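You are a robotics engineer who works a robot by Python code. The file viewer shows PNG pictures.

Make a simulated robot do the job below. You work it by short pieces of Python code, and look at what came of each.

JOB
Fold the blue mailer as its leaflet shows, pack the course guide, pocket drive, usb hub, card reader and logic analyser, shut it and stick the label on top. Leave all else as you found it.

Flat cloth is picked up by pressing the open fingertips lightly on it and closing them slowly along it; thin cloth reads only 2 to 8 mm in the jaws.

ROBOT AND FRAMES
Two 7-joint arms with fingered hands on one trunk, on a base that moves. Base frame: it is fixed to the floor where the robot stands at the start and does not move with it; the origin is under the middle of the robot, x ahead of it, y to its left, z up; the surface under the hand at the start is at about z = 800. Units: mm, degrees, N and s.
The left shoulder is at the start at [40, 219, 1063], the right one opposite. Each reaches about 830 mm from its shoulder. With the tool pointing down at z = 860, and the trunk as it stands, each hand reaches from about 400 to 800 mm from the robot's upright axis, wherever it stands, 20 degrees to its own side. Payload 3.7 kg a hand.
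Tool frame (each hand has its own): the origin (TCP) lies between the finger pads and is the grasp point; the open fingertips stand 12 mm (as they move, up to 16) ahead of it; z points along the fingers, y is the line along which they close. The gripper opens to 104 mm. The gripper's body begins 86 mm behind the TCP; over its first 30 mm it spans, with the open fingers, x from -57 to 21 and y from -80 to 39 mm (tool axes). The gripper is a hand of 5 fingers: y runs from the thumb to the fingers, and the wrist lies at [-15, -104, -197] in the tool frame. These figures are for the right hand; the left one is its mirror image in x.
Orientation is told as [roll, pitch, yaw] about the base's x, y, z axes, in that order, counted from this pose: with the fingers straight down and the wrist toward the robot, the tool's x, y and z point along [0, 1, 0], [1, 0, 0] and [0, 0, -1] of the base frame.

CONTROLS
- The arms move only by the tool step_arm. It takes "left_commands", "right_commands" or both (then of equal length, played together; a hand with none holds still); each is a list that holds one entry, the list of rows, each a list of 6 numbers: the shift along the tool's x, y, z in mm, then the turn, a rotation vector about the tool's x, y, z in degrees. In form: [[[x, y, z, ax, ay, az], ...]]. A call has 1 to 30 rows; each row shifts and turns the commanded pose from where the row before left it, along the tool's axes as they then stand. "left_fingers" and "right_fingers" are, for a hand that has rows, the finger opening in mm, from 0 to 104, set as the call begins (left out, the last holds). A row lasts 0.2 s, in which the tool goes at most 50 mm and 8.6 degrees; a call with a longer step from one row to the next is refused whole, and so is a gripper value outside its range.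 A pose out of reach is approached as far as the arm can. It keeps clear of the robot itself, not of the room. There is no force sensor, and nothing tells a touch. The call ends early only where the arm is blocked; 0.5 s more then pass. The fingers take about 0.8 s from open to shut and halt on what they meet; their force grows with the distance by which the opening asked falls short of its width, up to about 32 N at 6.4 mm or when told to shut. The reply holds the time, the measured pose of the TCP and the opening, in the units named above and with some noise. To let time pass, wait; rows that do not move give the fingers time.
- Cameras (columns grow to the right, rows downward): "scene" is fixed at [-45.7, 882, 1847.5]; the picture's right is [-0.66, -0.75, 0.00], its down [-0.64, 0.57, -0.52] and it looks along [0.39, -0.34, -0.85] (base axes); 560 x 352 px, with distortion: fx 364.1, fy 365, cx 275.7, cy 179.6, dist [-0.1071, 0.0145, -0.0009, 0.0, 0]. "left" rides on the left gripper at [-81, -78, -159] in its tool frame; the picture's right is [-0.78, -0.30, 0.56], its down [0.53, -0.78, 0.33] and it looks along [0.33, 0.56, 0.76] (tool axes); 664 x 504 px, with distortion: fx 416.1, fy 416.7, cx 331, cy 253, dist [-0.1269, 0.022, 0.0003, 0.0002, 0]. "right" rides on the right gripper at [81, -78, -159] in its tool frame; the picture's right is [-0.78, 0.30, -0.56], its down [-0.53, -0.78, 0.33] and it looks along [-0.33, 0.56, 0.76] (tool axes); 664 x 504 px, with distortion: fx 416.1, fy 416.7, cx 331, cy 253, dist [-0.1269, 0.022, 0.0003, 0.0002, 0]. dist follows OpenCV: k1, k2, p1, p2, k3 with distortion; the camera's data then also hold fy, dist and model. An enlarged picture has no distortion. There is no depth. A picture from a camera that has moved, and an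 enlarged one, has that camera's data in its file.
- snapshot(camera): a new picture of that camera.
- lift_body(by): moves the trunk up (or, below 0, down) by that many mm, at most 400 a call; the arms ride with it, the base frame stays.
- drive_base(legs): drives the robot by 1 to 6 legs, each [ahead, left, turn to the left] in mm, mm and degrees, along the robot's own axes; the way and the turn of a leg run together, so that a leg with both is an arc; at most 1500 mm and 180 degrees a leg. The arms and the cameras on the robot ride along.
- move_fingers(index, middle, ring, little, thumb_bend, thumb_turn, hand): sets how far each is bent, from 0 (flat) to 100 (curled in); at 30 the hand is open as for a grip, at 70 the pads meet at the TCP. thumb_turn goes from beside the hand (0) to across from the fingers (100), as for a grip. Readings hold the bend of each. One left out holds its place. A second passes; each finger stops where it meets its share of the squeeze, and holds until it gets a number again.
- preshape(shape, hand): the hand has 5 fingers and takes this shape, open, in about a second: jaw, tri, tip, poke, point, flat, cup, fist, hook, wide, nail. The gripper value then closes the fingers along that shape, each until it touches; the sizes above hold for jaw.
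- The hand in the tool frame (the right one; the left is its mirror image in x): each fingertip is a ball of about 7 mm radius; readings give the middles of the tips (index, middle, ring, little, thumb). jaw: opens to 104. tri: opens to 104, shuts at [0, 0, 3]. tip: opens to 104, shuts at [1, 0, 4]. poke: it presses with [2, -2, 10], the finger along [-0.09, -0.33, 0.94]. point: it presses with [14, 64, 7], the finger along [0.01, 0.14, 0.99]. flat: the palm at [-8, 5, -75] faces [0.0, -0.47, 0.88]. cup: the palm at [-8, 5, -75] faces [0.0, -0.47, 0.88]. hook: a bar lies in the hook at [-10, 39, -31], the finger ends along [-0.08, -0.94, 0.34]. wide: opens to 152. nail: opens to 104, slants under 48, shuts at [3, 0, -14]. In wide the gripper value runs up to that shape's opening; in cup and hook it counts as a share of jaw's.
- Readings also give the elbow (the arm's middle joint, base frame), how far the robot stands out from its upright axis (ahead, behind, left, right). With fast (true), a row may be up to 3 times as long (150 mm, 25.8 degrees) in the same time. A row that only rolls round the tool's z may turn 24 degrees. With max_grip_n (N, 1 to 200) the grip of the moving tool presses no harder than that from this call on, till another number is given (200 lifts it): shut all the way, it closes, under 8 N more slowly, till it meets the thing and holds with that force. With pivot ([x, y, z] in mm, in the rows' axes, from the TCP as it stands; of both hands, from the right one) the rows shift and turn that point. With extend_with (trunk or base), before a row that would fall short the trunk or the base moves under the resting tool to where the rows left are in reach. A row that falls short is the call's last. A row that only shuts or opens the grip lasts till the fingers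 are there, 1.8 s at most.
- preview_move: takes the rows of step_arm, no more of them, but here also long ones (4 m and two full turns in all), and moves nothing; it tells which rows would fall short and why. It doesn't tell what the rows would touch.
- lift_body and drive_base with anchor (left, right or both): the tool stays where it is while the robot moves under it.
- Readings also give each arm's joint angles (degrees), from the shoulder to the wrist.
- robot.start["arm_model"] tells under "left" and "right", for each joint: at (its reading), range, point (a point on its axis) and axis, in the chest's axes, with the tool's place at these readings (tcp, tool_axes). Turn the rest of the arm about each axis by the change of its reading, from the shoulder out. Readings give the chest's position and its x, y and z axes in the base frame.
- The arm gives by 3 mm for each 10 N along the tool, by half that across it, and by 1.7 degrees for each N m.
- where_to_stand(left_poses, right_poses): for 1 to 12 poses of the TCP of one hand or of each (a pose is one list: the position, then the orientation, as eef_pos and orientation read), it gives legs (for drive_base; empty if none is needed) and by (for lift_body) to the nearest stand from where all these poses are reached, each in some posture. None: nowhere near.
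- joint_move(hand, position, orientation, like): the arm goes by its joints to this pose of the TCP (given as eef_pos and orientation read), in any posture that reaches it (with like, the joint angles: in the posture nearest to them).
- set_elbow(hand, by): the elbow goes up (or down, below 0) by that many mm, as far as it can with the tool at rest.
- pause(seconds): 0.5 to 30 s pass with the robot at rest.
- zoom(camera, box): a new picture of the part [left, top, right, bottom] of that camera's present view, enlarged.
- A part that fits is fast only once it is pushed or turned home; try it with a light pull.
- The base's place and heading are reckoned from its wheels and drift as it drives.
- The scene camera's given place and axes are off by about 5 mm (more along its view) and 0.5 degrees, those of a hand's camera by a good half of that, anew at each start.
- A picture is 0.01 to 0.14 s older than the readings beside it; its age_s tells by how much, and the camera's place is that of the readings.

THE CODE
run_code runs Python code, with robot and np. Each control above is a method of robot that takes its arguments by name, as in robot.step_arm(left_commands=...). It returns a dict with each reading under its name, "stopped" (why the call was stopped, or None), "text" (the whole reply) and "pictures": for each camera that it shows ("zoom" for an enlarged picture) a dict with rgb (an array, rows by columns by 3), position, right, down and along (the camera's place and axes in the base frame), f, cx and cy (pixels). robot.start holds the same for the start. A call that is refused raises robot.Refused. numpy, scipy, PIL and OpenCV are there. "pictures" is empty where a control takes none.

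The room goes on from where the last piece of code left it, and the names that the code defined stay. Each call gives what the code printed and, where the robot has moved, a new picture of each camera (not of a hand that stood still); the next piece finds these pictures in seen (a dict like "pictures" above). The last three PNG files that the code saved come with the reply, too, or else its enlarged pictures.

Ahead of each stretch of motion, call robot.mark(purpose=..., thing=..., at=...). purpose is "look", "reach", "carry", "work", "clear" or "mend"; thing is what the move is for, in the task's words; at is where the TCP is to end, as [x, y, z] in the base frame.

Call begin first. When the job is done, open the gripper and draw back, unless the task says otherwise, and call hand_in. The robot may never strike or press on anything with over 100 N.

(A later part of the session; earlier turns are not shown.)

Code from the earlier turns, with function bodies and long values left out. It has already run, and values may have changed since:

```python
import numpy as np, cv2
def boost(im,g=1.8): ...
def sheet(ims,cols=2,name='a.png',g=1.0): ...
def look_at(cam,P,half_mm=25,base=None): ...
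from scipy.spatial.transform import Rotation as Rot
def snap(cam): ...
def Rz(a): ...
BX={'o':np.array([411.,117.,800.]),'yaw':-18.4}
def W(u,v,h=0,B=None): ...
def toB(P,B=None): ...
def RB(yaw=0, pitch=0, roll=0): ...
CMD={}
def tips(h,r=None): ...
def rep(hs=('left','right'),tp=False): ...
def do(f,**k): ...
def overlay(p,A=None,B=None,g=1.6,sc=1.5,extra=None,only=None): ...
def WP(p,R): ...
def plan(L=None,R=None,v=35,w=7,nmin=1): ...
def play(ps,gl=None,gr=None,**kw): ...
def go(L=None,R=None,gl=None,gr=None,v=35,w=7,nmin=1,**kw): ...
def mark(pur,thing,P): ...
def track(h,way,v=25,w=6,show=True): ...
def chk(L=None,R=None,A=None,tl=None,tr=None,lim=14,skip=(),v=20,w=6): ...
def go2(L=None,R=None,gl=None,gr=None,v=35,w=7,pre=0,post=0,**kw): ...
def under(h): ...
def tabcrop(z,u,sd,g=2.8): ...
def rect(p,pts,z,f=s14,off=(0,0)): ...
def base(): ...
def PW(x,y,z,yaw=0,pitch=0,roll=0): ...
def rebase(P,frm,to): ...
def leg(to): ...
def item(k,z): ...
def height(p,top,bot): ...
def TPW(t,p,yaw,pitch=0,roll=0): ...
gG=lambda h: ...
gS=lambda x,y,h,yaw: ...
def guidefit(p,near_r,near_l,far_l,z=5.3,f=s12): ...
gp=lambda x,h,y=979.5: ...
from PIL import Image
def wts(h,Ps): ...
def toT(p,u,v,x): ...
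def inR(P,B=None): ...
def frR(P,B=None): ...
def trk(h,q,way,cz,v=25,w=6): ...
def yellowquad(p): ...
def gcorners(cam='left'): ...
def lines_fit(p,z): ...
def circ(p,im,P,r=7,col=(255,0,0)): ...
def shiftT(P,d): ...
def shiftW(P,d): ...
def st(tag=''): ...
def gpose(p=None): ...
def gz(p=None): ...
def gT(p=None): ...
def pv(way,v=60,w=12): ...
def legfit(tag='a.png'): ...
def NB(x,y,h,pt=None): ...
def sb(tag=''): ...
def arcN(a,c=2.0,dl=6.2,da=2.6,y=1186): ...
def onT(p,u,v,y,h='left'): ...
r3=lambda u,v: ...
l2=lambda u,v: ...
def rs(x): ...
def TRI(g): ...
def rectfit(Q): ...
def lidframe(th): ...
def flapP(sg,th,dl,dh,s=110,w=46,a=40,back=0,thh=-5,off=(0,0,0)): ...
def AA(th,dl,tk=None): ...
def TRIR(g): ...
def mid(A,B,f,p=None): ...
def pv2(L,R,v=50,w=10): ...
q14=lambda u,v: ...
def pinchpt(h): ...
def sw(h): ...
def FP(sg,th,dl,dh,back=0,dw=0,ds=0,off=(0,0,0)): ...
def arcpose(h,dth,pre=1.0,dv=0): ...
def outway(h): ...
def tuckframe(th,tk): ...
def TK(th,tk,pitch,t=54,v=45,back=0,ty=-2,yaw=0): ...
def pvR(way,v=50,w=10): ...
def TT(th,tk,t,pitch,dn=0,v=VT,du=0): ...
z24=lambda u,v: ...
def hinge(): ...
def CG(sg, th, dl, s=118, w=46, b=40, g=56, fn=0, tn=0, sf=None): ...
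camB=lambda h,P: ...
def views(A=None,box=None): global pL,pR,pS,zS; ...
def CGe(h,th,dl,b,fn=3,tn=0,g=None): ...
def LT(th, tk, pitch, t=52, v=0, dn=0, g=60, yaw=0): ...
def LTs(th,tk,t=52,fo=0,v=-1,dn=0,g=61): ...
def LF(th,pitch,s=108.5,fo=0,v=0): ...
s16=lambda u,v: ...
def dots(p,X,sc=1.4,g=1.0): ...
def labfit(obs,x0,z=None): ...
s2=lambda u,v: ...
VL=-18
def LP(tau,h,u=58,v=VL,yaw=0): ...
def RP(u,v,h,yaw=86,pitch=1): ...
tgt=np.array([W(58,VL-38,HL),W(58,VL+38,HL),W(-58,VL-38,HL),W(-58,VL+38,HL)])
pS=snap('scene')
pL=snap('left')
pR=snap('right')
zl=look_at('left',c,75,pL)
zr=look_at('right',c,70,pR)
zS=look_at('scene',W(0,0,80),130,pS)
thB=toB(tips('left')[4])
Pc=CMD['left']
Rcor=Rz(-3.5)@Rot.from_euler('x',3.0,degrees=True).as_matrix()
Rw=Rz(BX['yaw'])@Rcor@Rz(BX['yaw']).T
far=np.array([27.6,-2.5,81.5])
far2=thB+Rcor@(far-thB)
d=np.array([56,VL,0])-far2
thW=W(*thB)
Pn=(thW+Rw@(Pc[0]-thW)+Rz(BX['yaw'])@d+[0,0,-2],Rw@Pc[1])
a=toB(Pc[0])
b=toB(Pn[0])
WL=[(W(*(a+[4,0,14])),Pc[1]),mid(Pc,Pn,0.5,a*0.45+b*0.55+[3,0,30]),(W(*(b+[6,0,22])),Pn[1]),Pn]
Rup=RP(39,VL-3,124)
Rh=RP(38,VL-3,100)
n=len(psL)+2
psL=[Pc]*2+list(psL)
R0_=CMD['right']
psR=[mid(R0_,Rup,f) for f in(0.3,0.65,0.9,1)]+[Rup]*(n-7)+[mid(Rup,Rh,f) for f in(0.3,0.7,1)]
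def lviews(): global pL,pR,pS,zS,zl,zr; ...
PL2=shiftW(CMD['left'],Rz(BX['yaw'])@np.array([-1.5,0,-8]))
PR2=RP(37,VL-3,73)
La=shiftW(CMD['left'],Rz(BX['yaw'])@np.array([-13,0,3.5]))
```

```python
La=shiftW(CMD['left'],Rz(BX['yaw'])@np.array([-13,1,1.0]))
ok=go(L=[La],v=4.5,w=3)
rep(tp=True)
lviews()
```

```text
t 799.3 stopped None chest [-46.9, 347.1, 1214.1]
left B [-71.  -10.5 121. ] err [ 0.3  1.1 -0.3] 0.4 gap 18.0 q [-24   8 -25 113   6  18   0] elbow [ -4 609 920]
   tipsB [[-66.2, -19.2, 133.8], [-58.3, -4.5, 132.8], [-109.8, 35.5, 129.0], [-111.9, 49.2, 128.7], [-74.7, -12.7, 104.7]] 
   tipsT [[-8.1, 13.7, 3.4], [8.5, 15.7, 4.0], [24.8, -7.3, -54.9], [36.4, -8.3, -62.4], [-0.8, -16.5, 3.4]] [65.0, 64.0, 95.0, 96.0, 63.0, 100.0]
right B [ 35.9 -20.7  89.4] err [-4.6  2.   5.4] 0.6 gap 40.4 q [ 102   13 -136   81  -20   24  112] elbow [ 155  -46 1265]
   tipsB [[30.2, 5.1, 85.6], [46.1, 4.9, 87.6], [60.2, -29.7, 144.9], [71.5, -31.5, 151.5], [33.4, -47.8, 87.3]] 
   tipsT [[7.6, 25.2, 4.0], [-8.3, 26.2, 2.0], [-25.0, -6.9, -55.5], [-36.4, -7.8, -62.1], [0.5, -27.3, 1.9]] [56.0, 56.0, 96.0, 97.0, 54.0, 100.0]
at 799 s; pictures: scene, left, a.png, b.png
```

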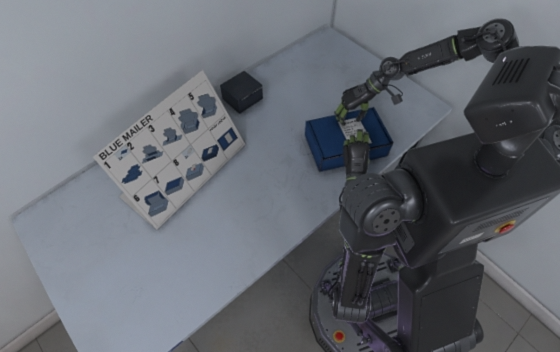

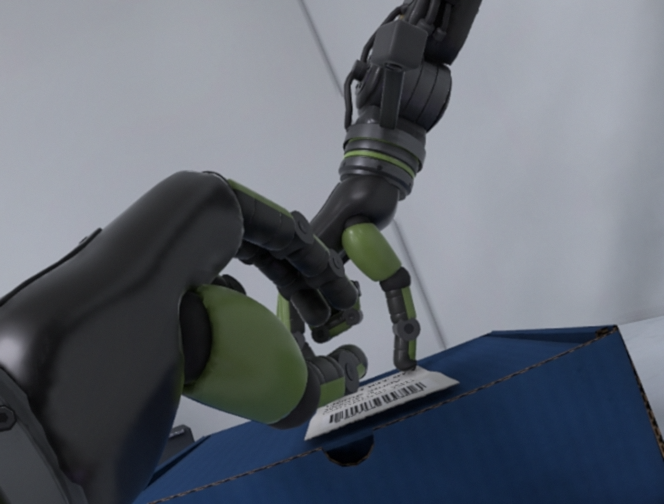

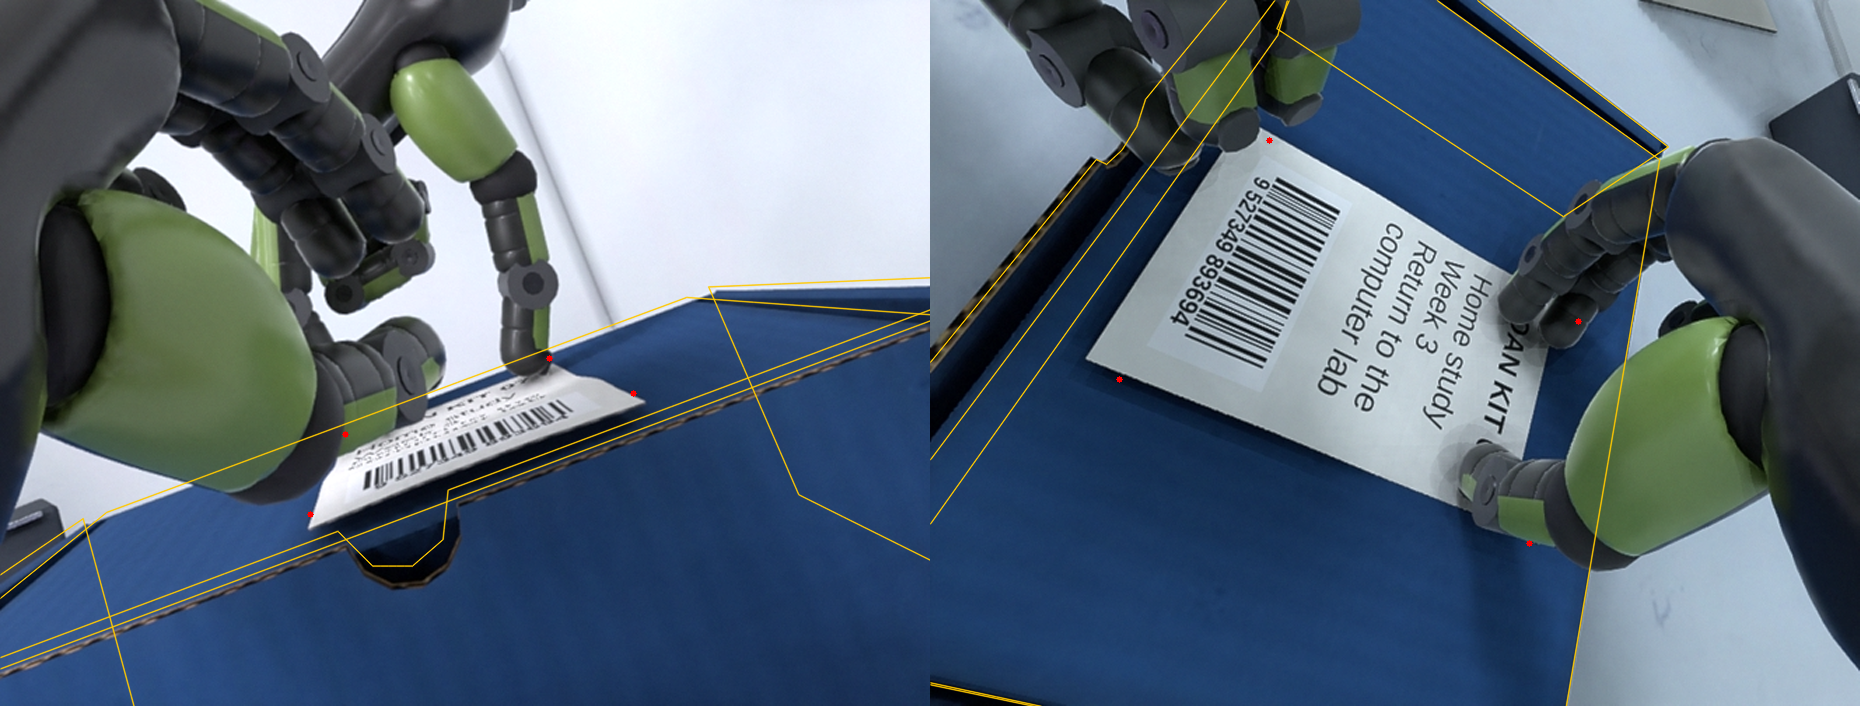

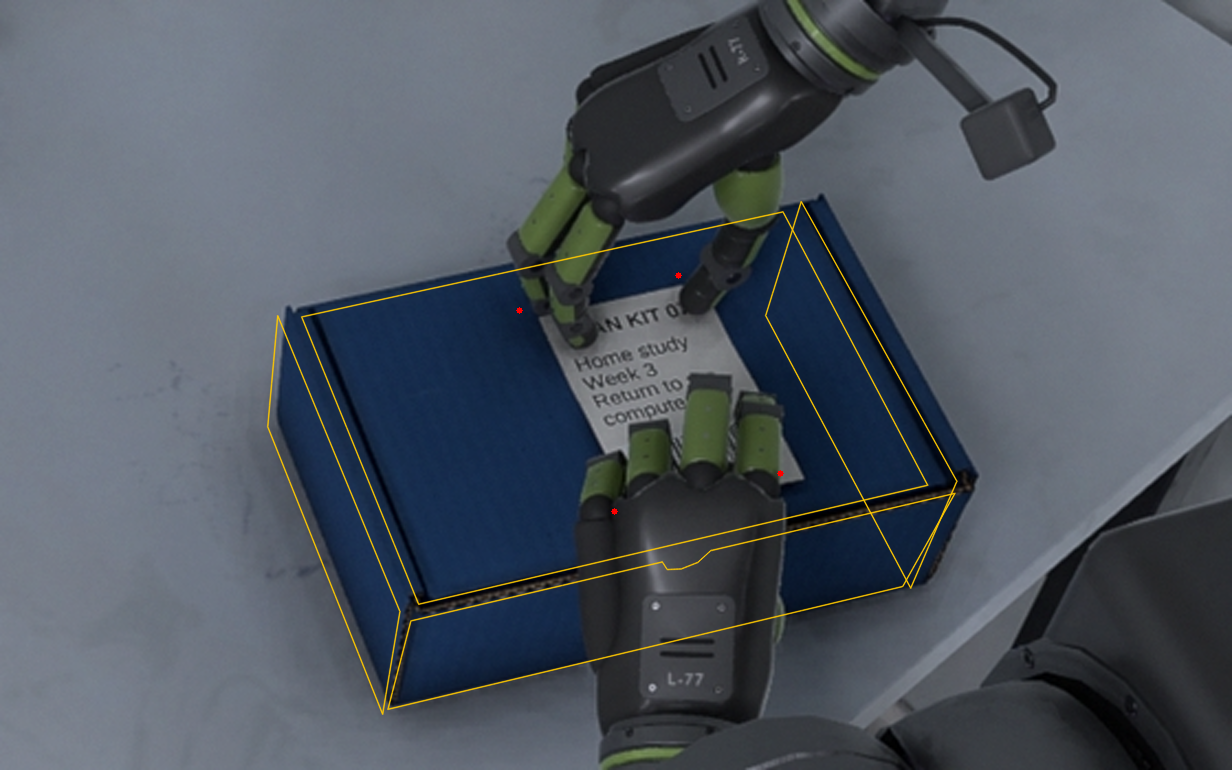

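```python
L0=CMD['left']; a=toB(L0[0]); LE=WP((10,215,195),RB(-12,50))
WL=[(W(*(a+[-4,12,26])),L0[1]),mid(L0,LE,0.35,(-52,95,178)),LE]
def tap(u0,u1,top1): return [RP(u0-2,VL-3,86),RP((u0+u1)/2,VL-3,90),RP(u1+1,VL-3,85),RP(u1+1,VL-3,top1+1),RP(u1+1,VL-3,top1-5.8),RP(u1+1,VL-3,top1-5.8),RP(u1+1,VL-3,top1-5.8)]
t1=tap(37,6,78.2)
chk(WL,[t1[2]],None,TRI(40),TRIR(40),lim=20); print(pv(WL,v=30,w=6))
psL=plan(L=WL,v=30,w=6)['left']; n=max(len(psL),len(t1)+3)
psR=[CMD['right']]*(n-len(t1))+t1; psL=list(psL)+[psL[-1]]*(n-len(psL))
mark('work','label',t1[-1])
ok=play({'left':psL,'right':psR},gl=50)
rep(tp=True)
lviews()
```

```text
rows 14 {('right', 'lid'): (-6, 'middletip', 0)}
left max err 0.0 end q [-13, 33, 4, 129, 25, -25, 11] elbow [115.0, 704.0, 953.0] min y elbow/wrist 621 395 min z elbow 923
    q4 119.0 131.0 q6 -25.0 14.0
right max err 0.0 end q [100, 18, -129, 88, -42, 23, 130] elbow [138.0, -73.0, 1256.0] min y elbow/wrist -73 55 min z elbow 1254
    q4 84.0 88.0 q6 23.0 24.0
every row is in reach
t 802.4 stopped None chest [-44.7, 349.6, 1214.7]
left B [  9.9 215.6 192.9] err [-0.1  0.6 -2.1] 0.4 gap 49.2 q [-13  34   3 129  21 -24  14] elbow [115 708 953]
   tipsB [[30.7, 202.9, 213.9], [35.6, 220.0, 215.2], [-31.0, 249.4, 222.4], [-34.9, 262.0, 226.5], [-8.0, 219.5, 165.8]] 
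   tipsT [[-8.2, 30.8, 4.2], [9.5, 32.7, 4.4], [24.8, -7.3, -54.9], [36.4, -8.3, -62.4], [0.2, -32.5, 3.3]] [51.0, 51.0, 95.0, 96.0, 52.0, 100.0]
right B [  7.1 -19.3  89.5] err [-3.4  3.4  6.1] 0.7 gap 39.7 q [ 105   13 -138   89  -20   18  114] elbow [ 153  -46 1283]
   tipsB [[0.8, 8.1, 85.5], [17.9, 7.0, 85.7], [31.1, -27.9, 144.4], [42.7, -30.0, 151.6], [4.8, -47.3, 86.2]] 
   tipsT [[8.3, 26.8, 4.1], [-8.8, 27.0, 4.0], [-24.7, -6.6, -54.9], [-36.4, -7.8, -62.1], [0.3, -28.1, 3.2]] [55.0, 55.0, 95.0, 96.0, 56.0, 100.0]
at 802 s; pictures: scene, right, left, a.png, b.png
```

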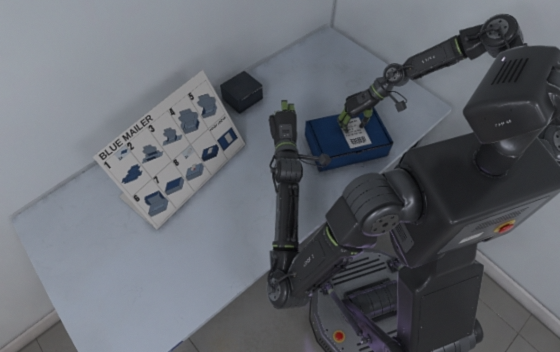

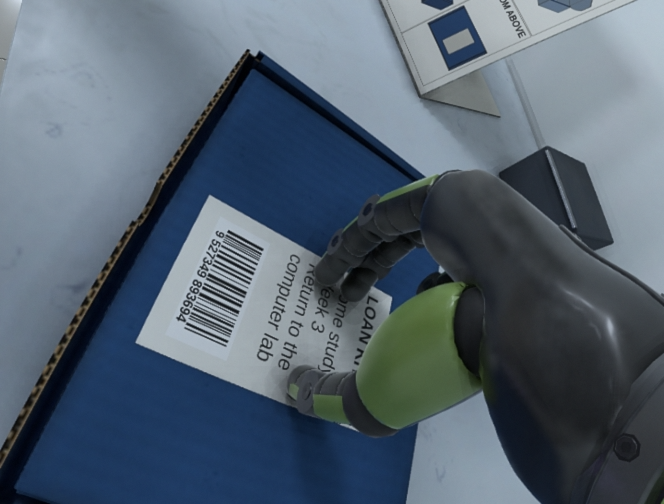

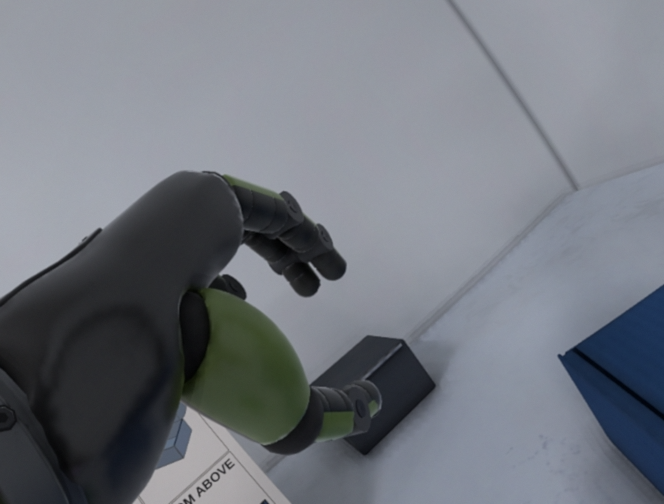

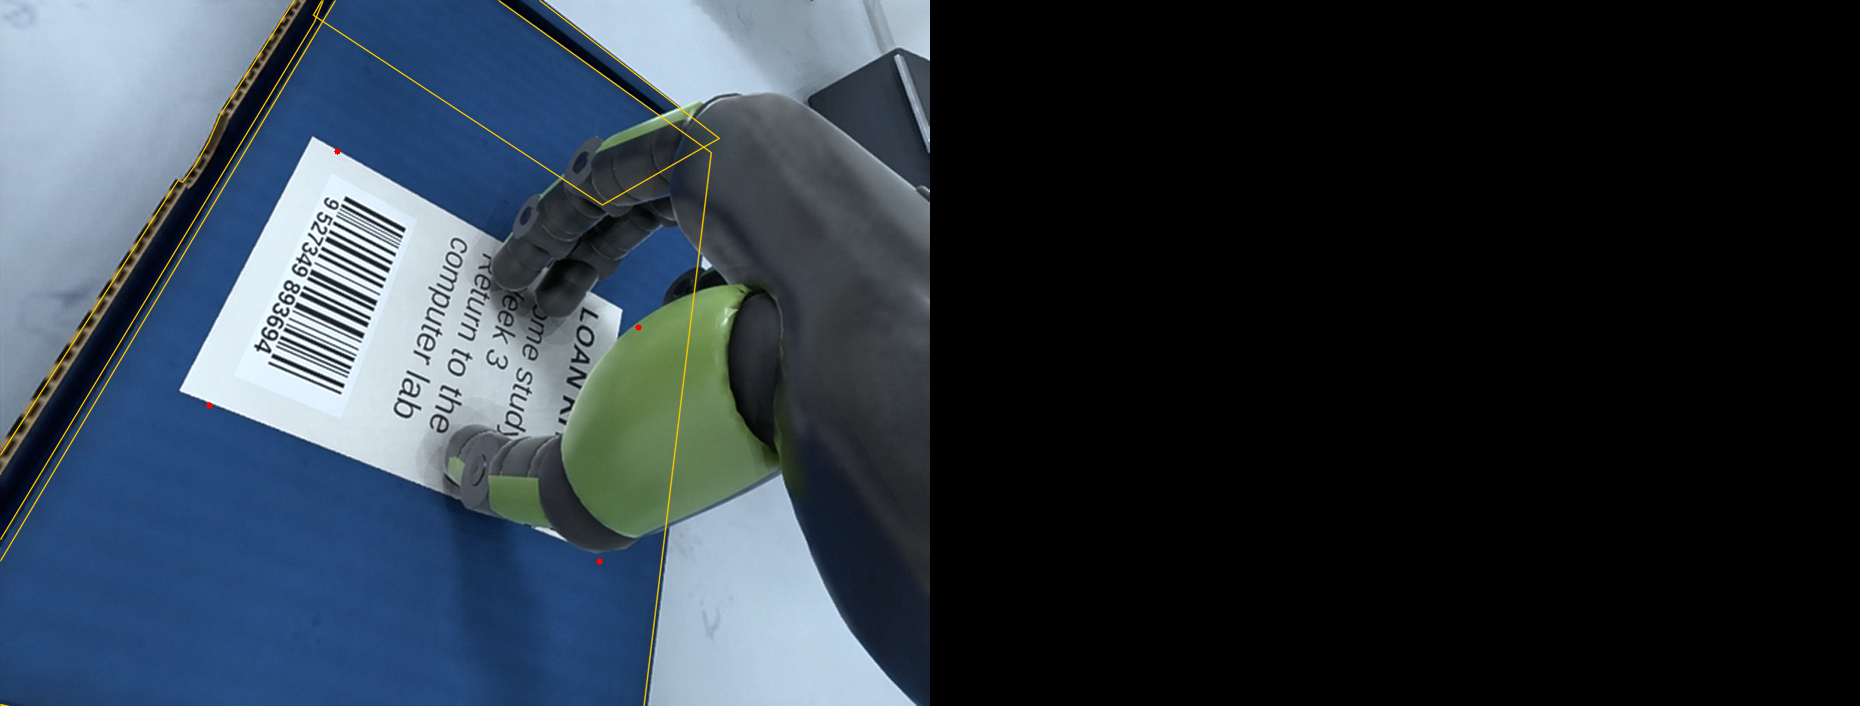

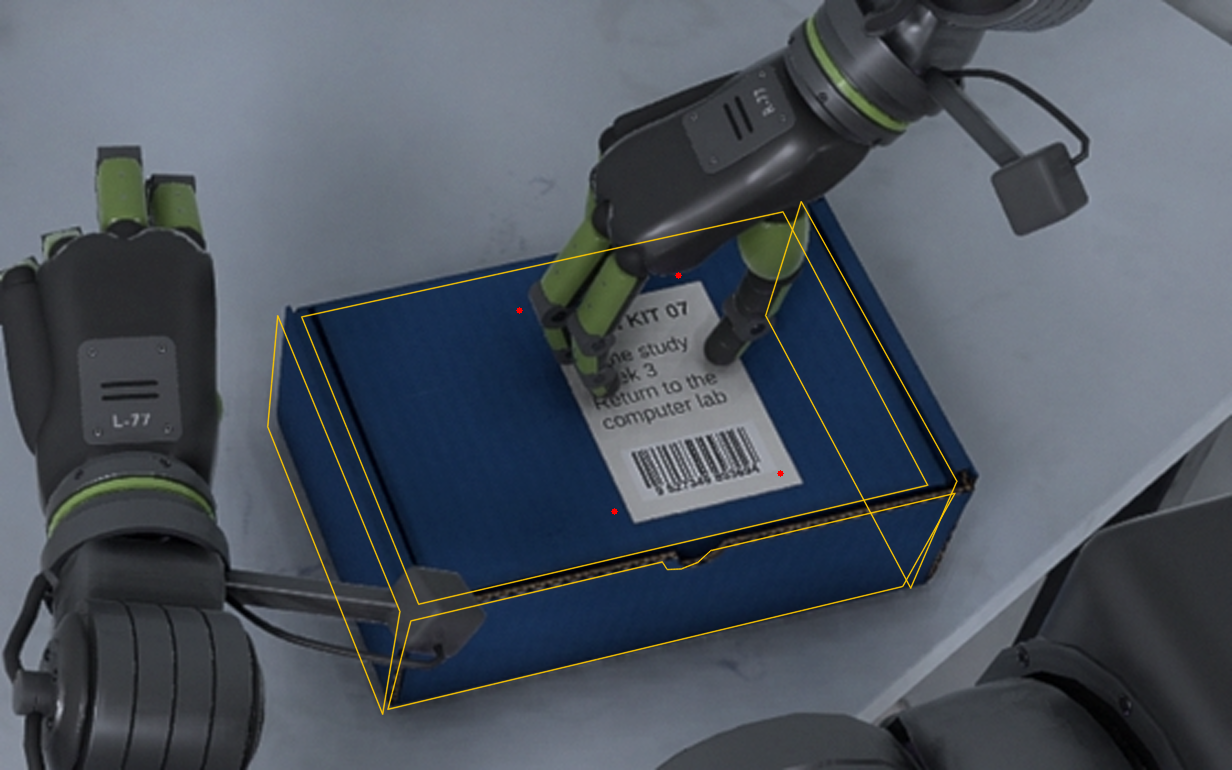

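```python
def tap(u0,u1,top1): return [RP(u0,VL-3,top1+4),RP(u0-4,VL-3,top1+9),RP(u1+4,VL-3,top1+9),RP(u1+1,VL-3,top1+2),RP(u1+1,VL-3,top1-5.3),RP(u1+1,VL-3,top1-5.3),RP(u1+1,VL-3,top1-5.3),RP(u1+1,VL-3,top1-5.3)]
t2=tap(7,-23,77.2); t3=tap(-22,-52,75.8)
mark('work','label',t3[-1])
ok=play({'right':t2+t3})
rep(('right',),tp=True)
pS=snap('scene'); pR=snap('right'); zS=look_at('scene',W(0,0,80),130,pS); zr=look_at('right',W(-25,VL,78),70,pR)
zS0=zS
Image.fromarray(overlay(zS,g=1.3,sc=2.2,extra=tgt,only=['lid','F','oL','oR'])).save('b.png')
Image.fromarray(overlay(zr,g=1.3,sc=1.6,extra=tgt,only=['lid','F','oL','oR'])).save('a.png')
```

```text
t 805.9 stopped None chest [-45.0, 349.6, 1214.7]
right B [-50.5 -19.3  88.3] err [-2.9  3.4  6.8] 0.6 gap 41.5 q [ 110   12 -142  103  -19    7  116] elbow [ 149  -42 1305]
   tipsB [[-56.9, 8.1, 84.4], [-39.8, 7.1, 84.5], [-26.4, -28.0, 143.2], [-14.8, -30.0, 150.4], [-52.2, -48.2, 84.8]] 
   tipsT [[8.3, 26.8, 4.1], [-8.8, 27.0, 4.0], [-24.7, -6.6, -54.9], [-36.4, -7.8, -62.1], [-0.3, -29.0, 3.3]] [55.0, 55.0, 95.0, 96.0, 53.0, 100.0]
at 806 s; pictures: scene, right, b.png, a.png
```

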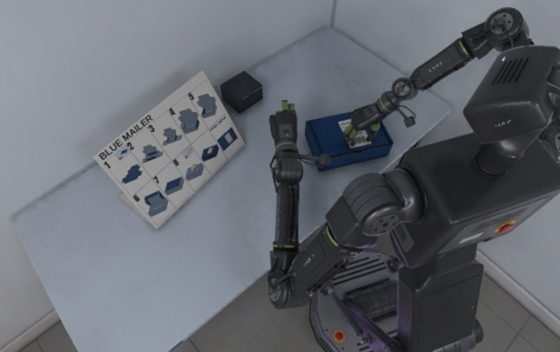

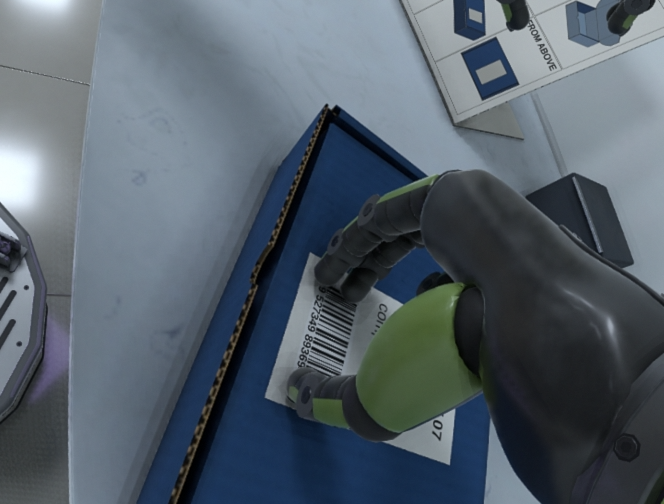

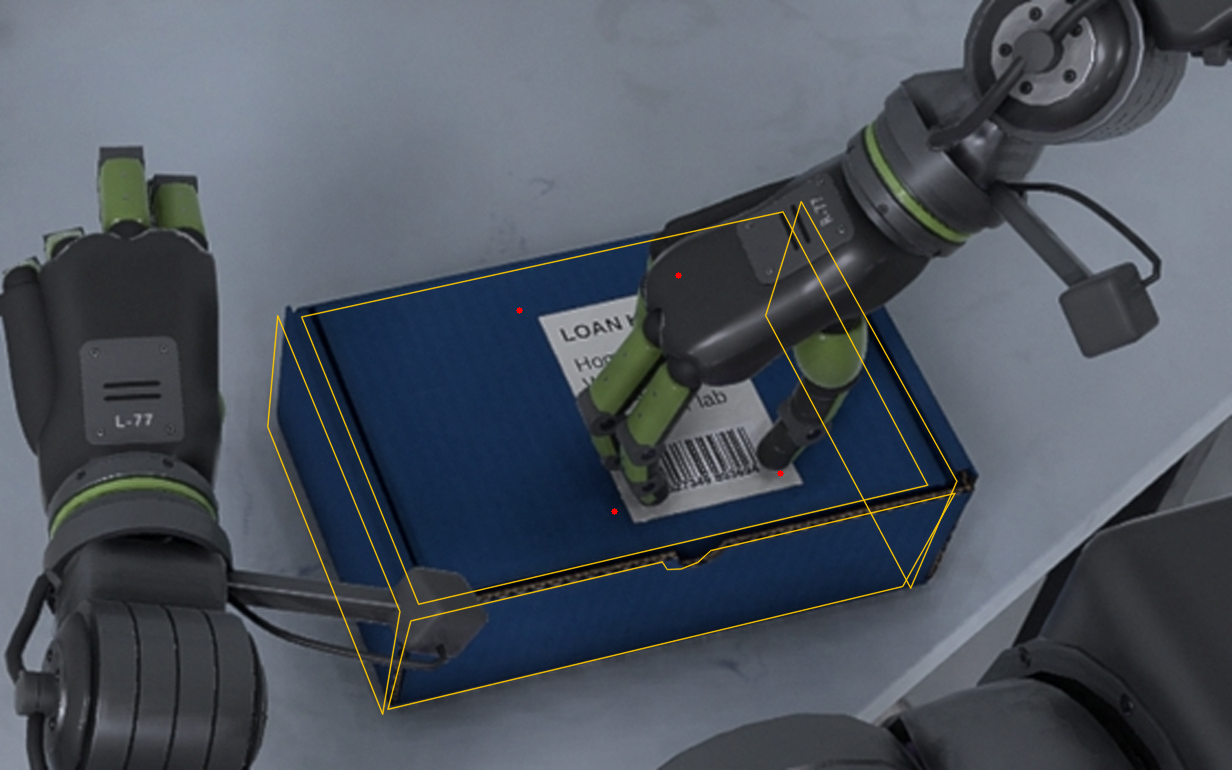

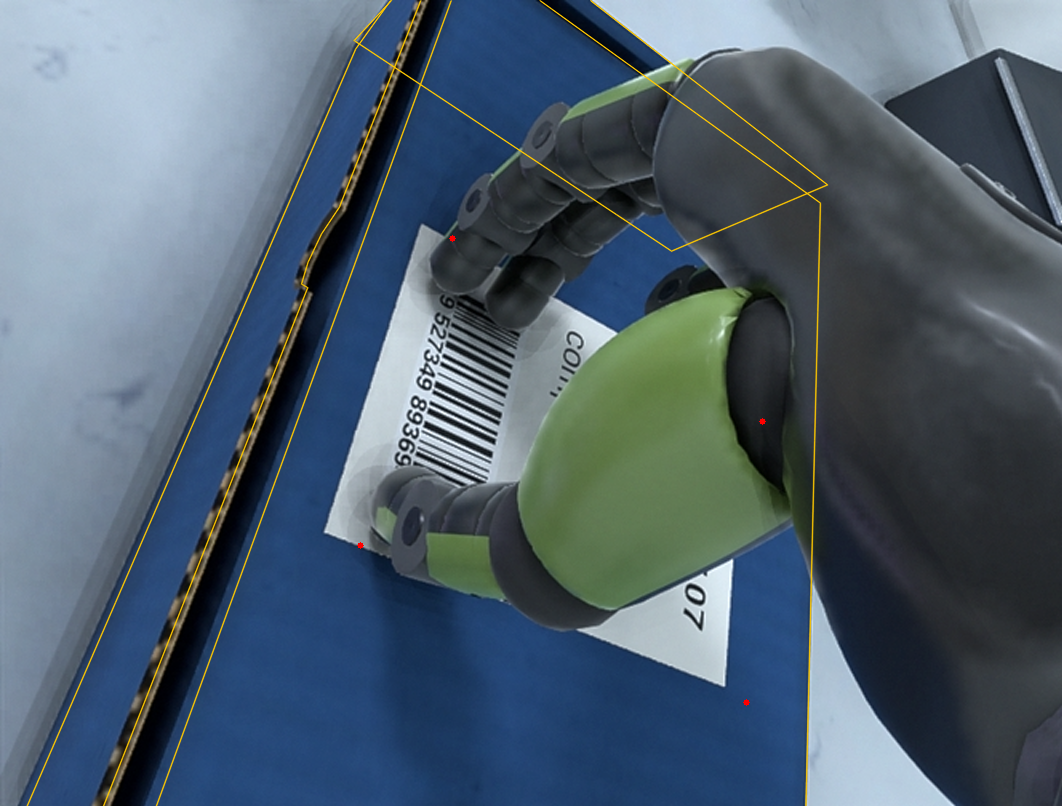

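```python
S1=[RP(-51,VL-3,74.6),RP(-36,VL-3,75)]
mark('work','label',RP(36,VL-3,76))
ok=go(R=S1,v=5,w=3)
rep(('right',),tp=True)
pS=snap('scene'); pR=snap('right'); zS=look_at('scene',W(0,0,80),130,pS); zr=look_at('right',W(-25,VL,78),70,pR)
Image.fromarray(overlay(zS,g=1.3,sc=2.2,extra=tgt,only=['lid','F','oL','oR'])).save('b.png')
Image.fromarray(overlay(zr,g=1.3,sc=1.6,extra=tgt,only=['lid','F','oL','oR'])).save('a.png')
```

```text
t 807.2 stopped None chest [-44.4, 349.5, 1214.6]
right B [-38.4 -18.9  87.8] err [-5.9  3.8  1.8] 0.3 gap 38.9 q [ 108   13 -141  100  -19   10  115] elbow [ 147  -49 1299]
   tipsB [[-44.8, 8.5, 84.0], [-27.8, 7.5, 84.1], [-14.1, -27.8, 142.6], [-2.5, -29.9, 149.7], [-41.8, -44.5, 84.5]] 
   tipsT [[8.3, 26.8, 4.1], [-8.8, 27.0, 4.0], [-24.7, -6.6, -54.9], [-36.4, -7.8, -62.1], [1.7, -25.8, 3.0]] [55.0, 55.0, 95.0, 96.0, 56.0, 100.0]
at 807 s; pictures: scene, right, b.png, a.png
```

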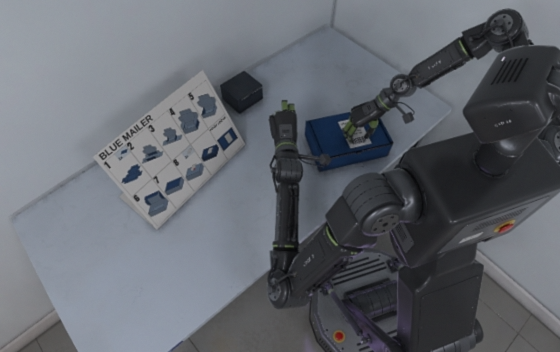

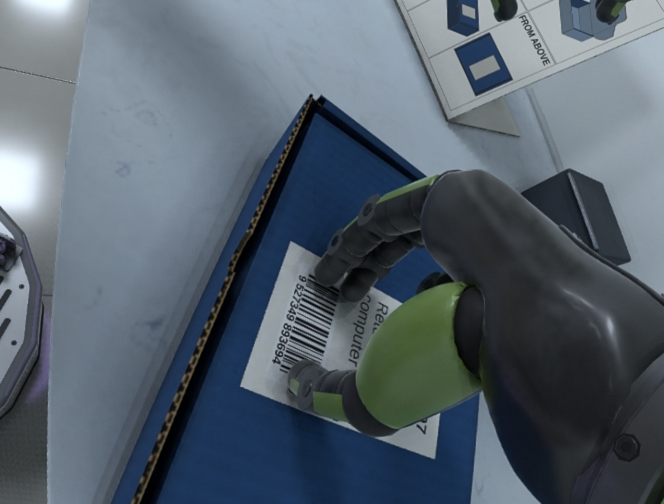

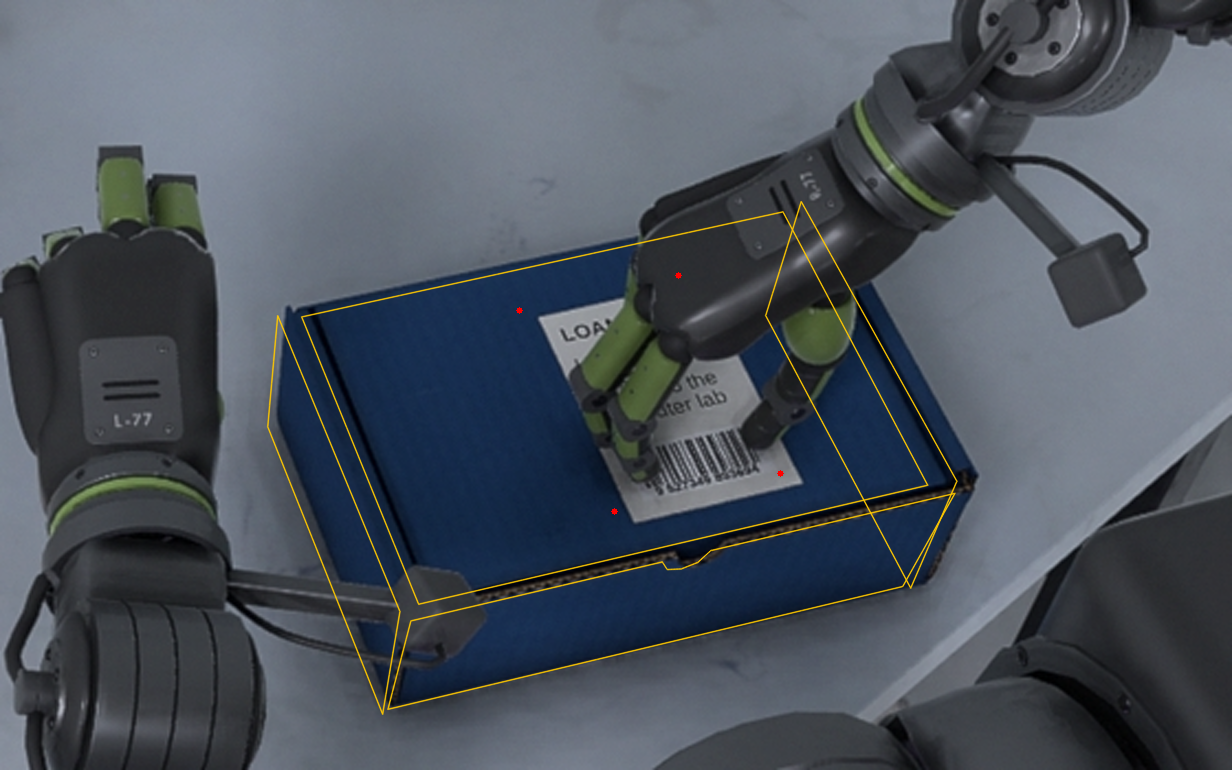

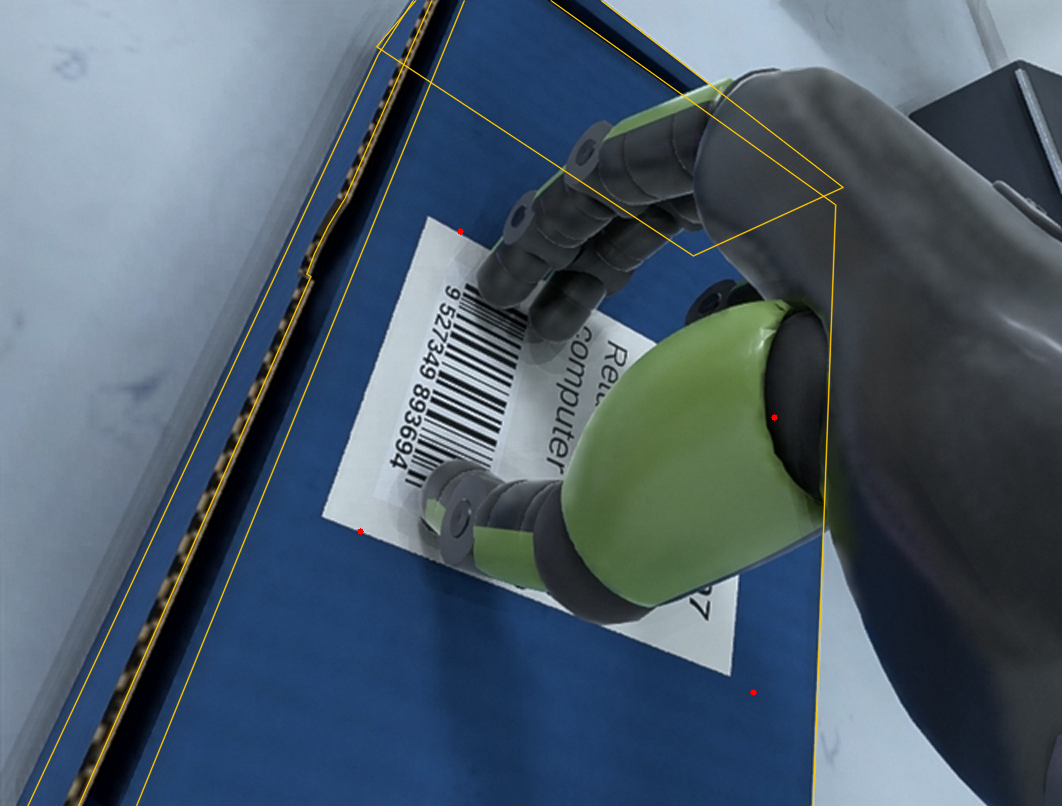

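```python
S2=[RP(5,VL-3,76),RP(37,VL-3,76.8)]
psR=list(plan(R=S2,v=11,w=3)['right'])+[RP(37,VL-3,74.2)]*3
E1=RP(36,VL-6,104); E2=WP((25,-110,185),RB(70,14)); E3=WP((15,-170,205),RB(55,22))
o=track('right',S2+[E1,E2,E3]); print(pvR(S2+[E1,E2,E3],v=25,w=6))
ok=play({'right':psR})
rep(('right',))
mark('clear','blue mailer',E3)
ps=[RP(37,VL-3,84),E1]
ok=play({'right':ps})
ok=go(R=[E2,E3],gr=85,v=25,w=6)
rep()
pS=snap('scene'); pR=snap('right'); zS=look_at('scene',W(0,0,70),130,pS)
Image.fromarray(cv2.resize(boost(zS['rgb'],1.4),None,fx=2.2,fy=2.2,interpolation=cv2.INTER_CUBIC)).save('b.png')
Image.fromarray(cv2.resize(boost(pR['rgb'],1.4),None,fx=1.8,fy=1.8,interpolation=cv2.INTER_CUBIC)).save('a.png')
```

```text
right max err 0.0 end q [121, 55, -143, 118, -30, 0, 124] elbow [-51.0, -170.0, 1300.0] min y elbow/wrist -170 -67 min z elbow 1230
(12, 'every row is in reach')
t 809.7 stopped None chest [-46.2, 349.0, 1213.4]
right B [ 34.4 -17.9  91.6] err [-6.1  4.8  6.4] 0.5 gap 41.3 q [ 102   13 -135   81  -23   24  114] elbow [ 156  -50 1263]
t 812.8 stopped None chest [-45.6, 346.8, 1214.2]
left B [ 10.7 214.1 193.5] err [ 0.7 -0.9 -1.5] 0.1 gap 49.2 q [-13  34   3 129  21 -24  14] elbow [114 708 955]
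right B [  10.7 -166.   204. ] err [-4.3  4.  -1. ] 0.2 gap 84.2 q [ 122   55 -144  119  -20   -1  115] elbow [ -47 -168 1305]
at 813 s; pictures: scene, right, b.png, a.png
```

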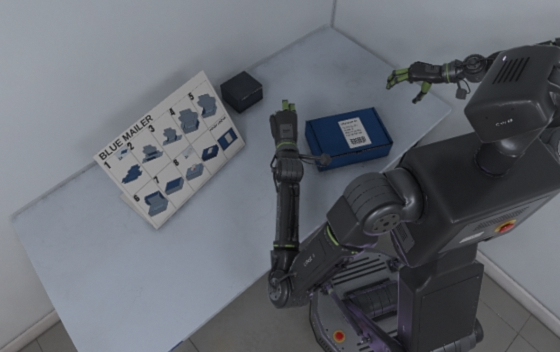

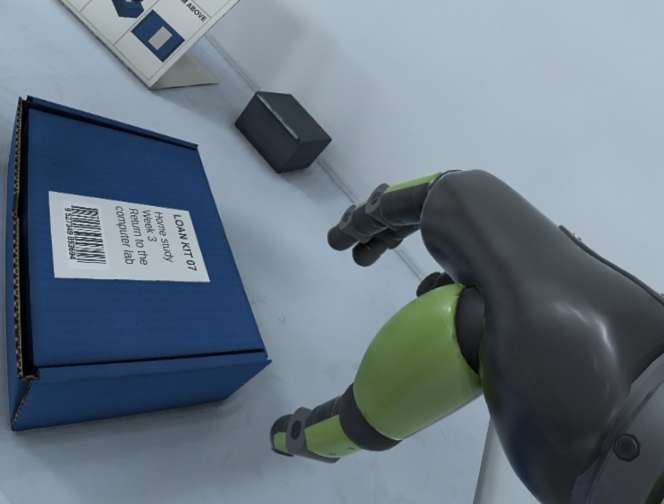

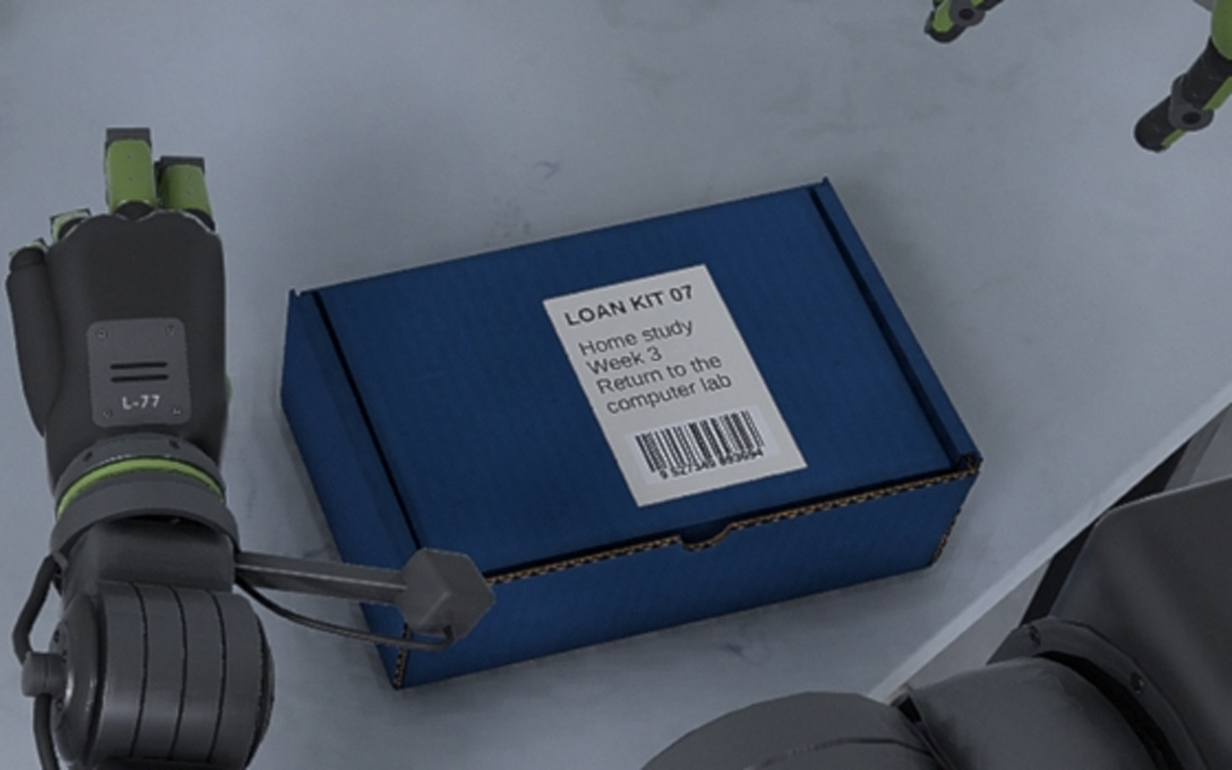

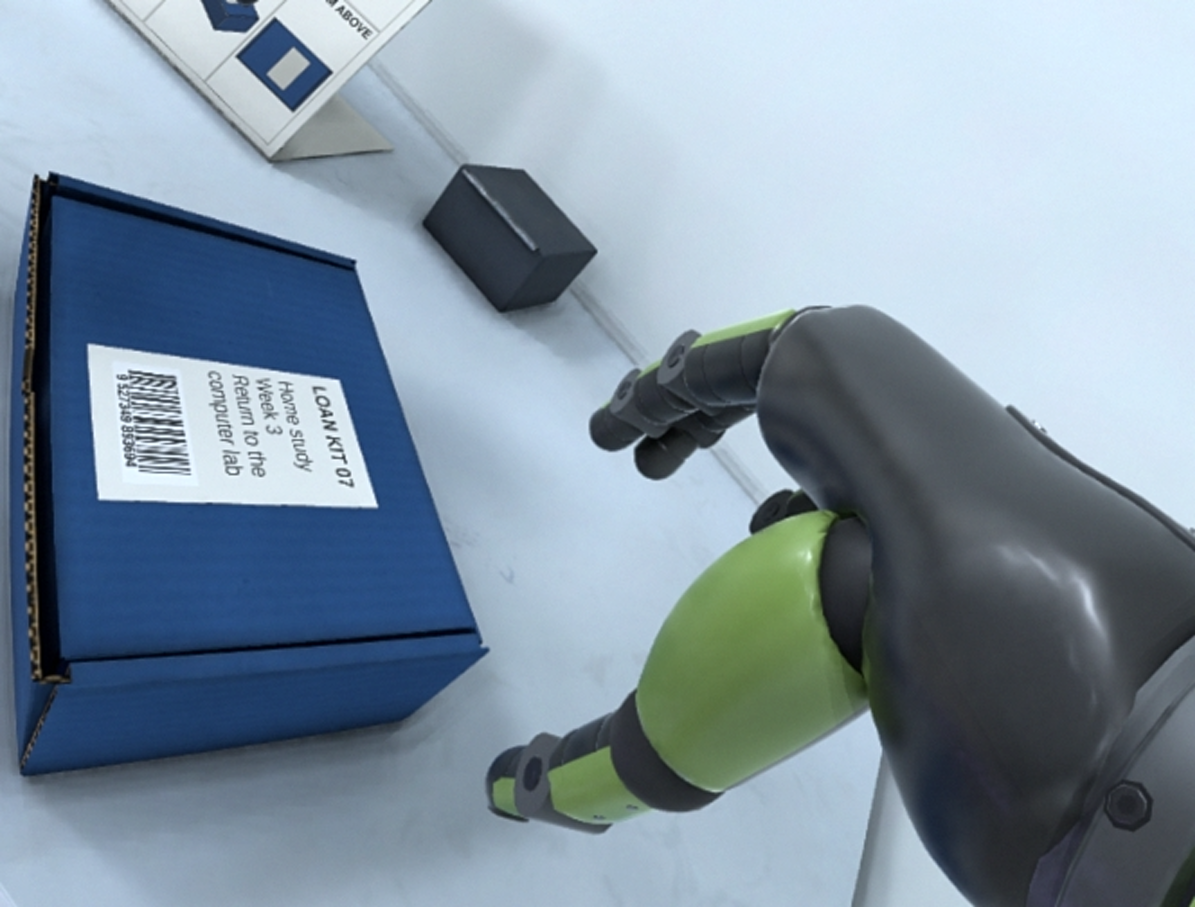

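```python
zA=zS
do(robot.pause,seconds=5)
pS=snap('scene'); zB=look_at('scene',W(0,0,70),130,pS)
gA,gB=[cv2.GaussianBlur(cv2.cvtColor(z['rgb'],cv2.COLOR_RGB2GRAY).astype(np.float32),(0,0),1.2)[70:300,200:460] for z in(zA,zB)]
print('shift px',cv2.phaseCorrelate(gA,gB),'max diff',np.abs(gA/gA.mean()-gB/gB.mean()).max())
s0=robot.start['pictures']['scene']['rgb']
sheet([cv2.resize(x,None,fx=1.65,fy=1.65,interpolation=cv2.INTER_CUBIC) for x in(s0,pS['rgb'])],2,'a.png',g=1.2)
Image.fromarray(cv2.resize(boost(zB['rgb'],1.4),None,fx=2.0,fy=2.0,interpolation=cv2.INTER_CUBIC)).save('b.png')
rep()
```

```text
shift px ((-0.04162845429044637, -0.04046521628661992), 0.9571791182623969) max diff 0.39330876
t 817.8 stopped None chest [-45.7, 346.8, 1214.2]
left B [ 10.6 214.  193.5] err [ 0.6 -1.  -1.5] 0.1 gap 49.2 q [-13  34   3 129  21 -24  14] elbow [114 708 955]
right B [  10.6 -165.9  203.8] err [-4.4  4.1 -1.2] 0.3 gap 84.2 q [ 122   55 -144  119  -20   -1  115] elbow [ -51 -168 1306]
at 818 s; pictures: scene, a.png, b.png
```

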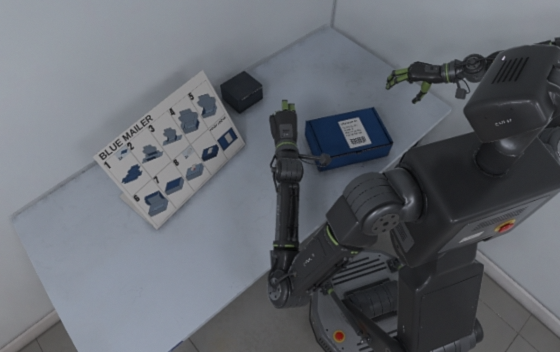

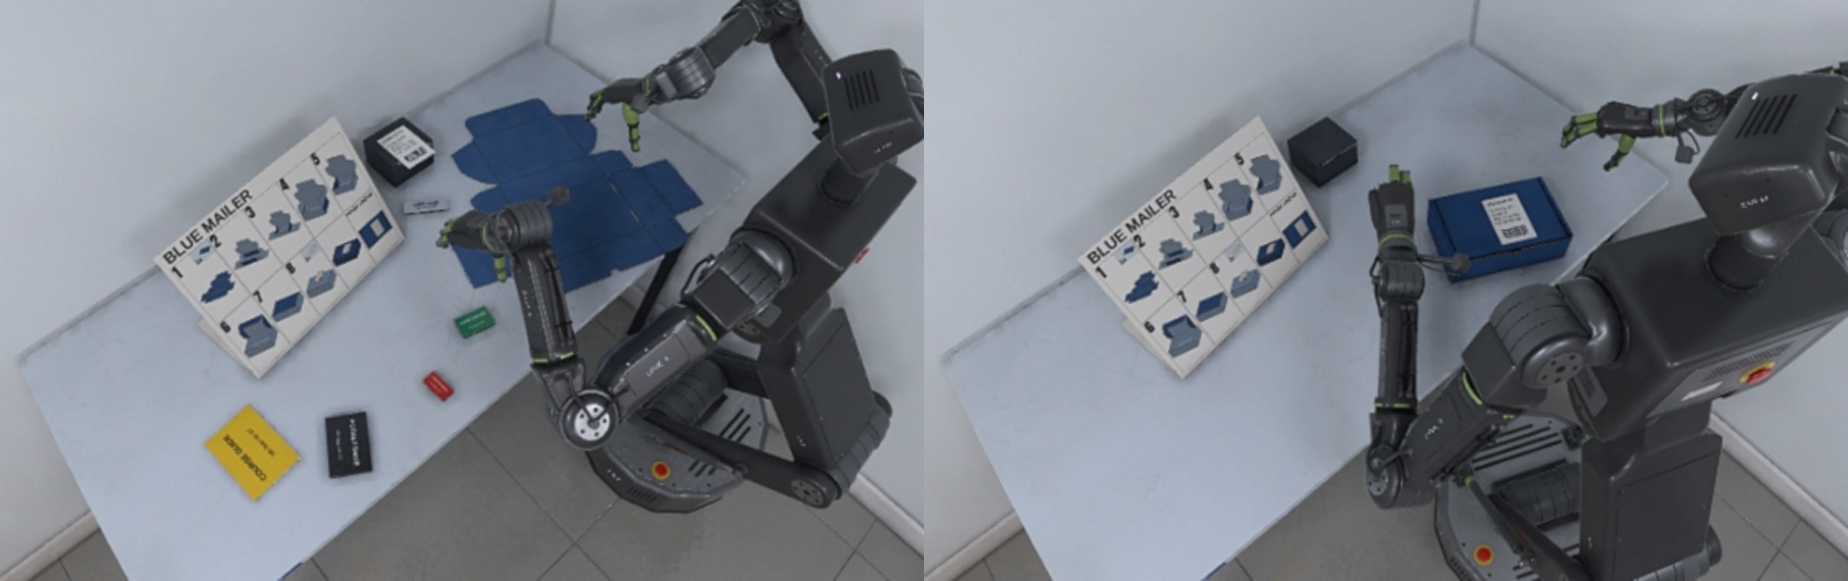

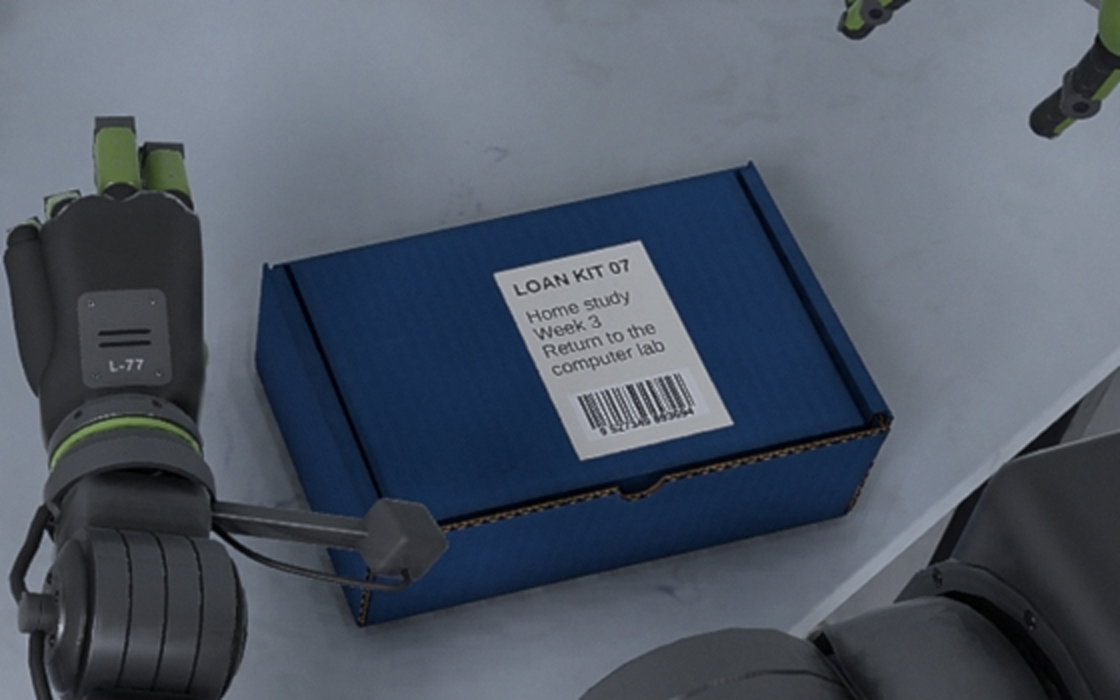

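Request:
hand_in()

```text
Handed in.
```

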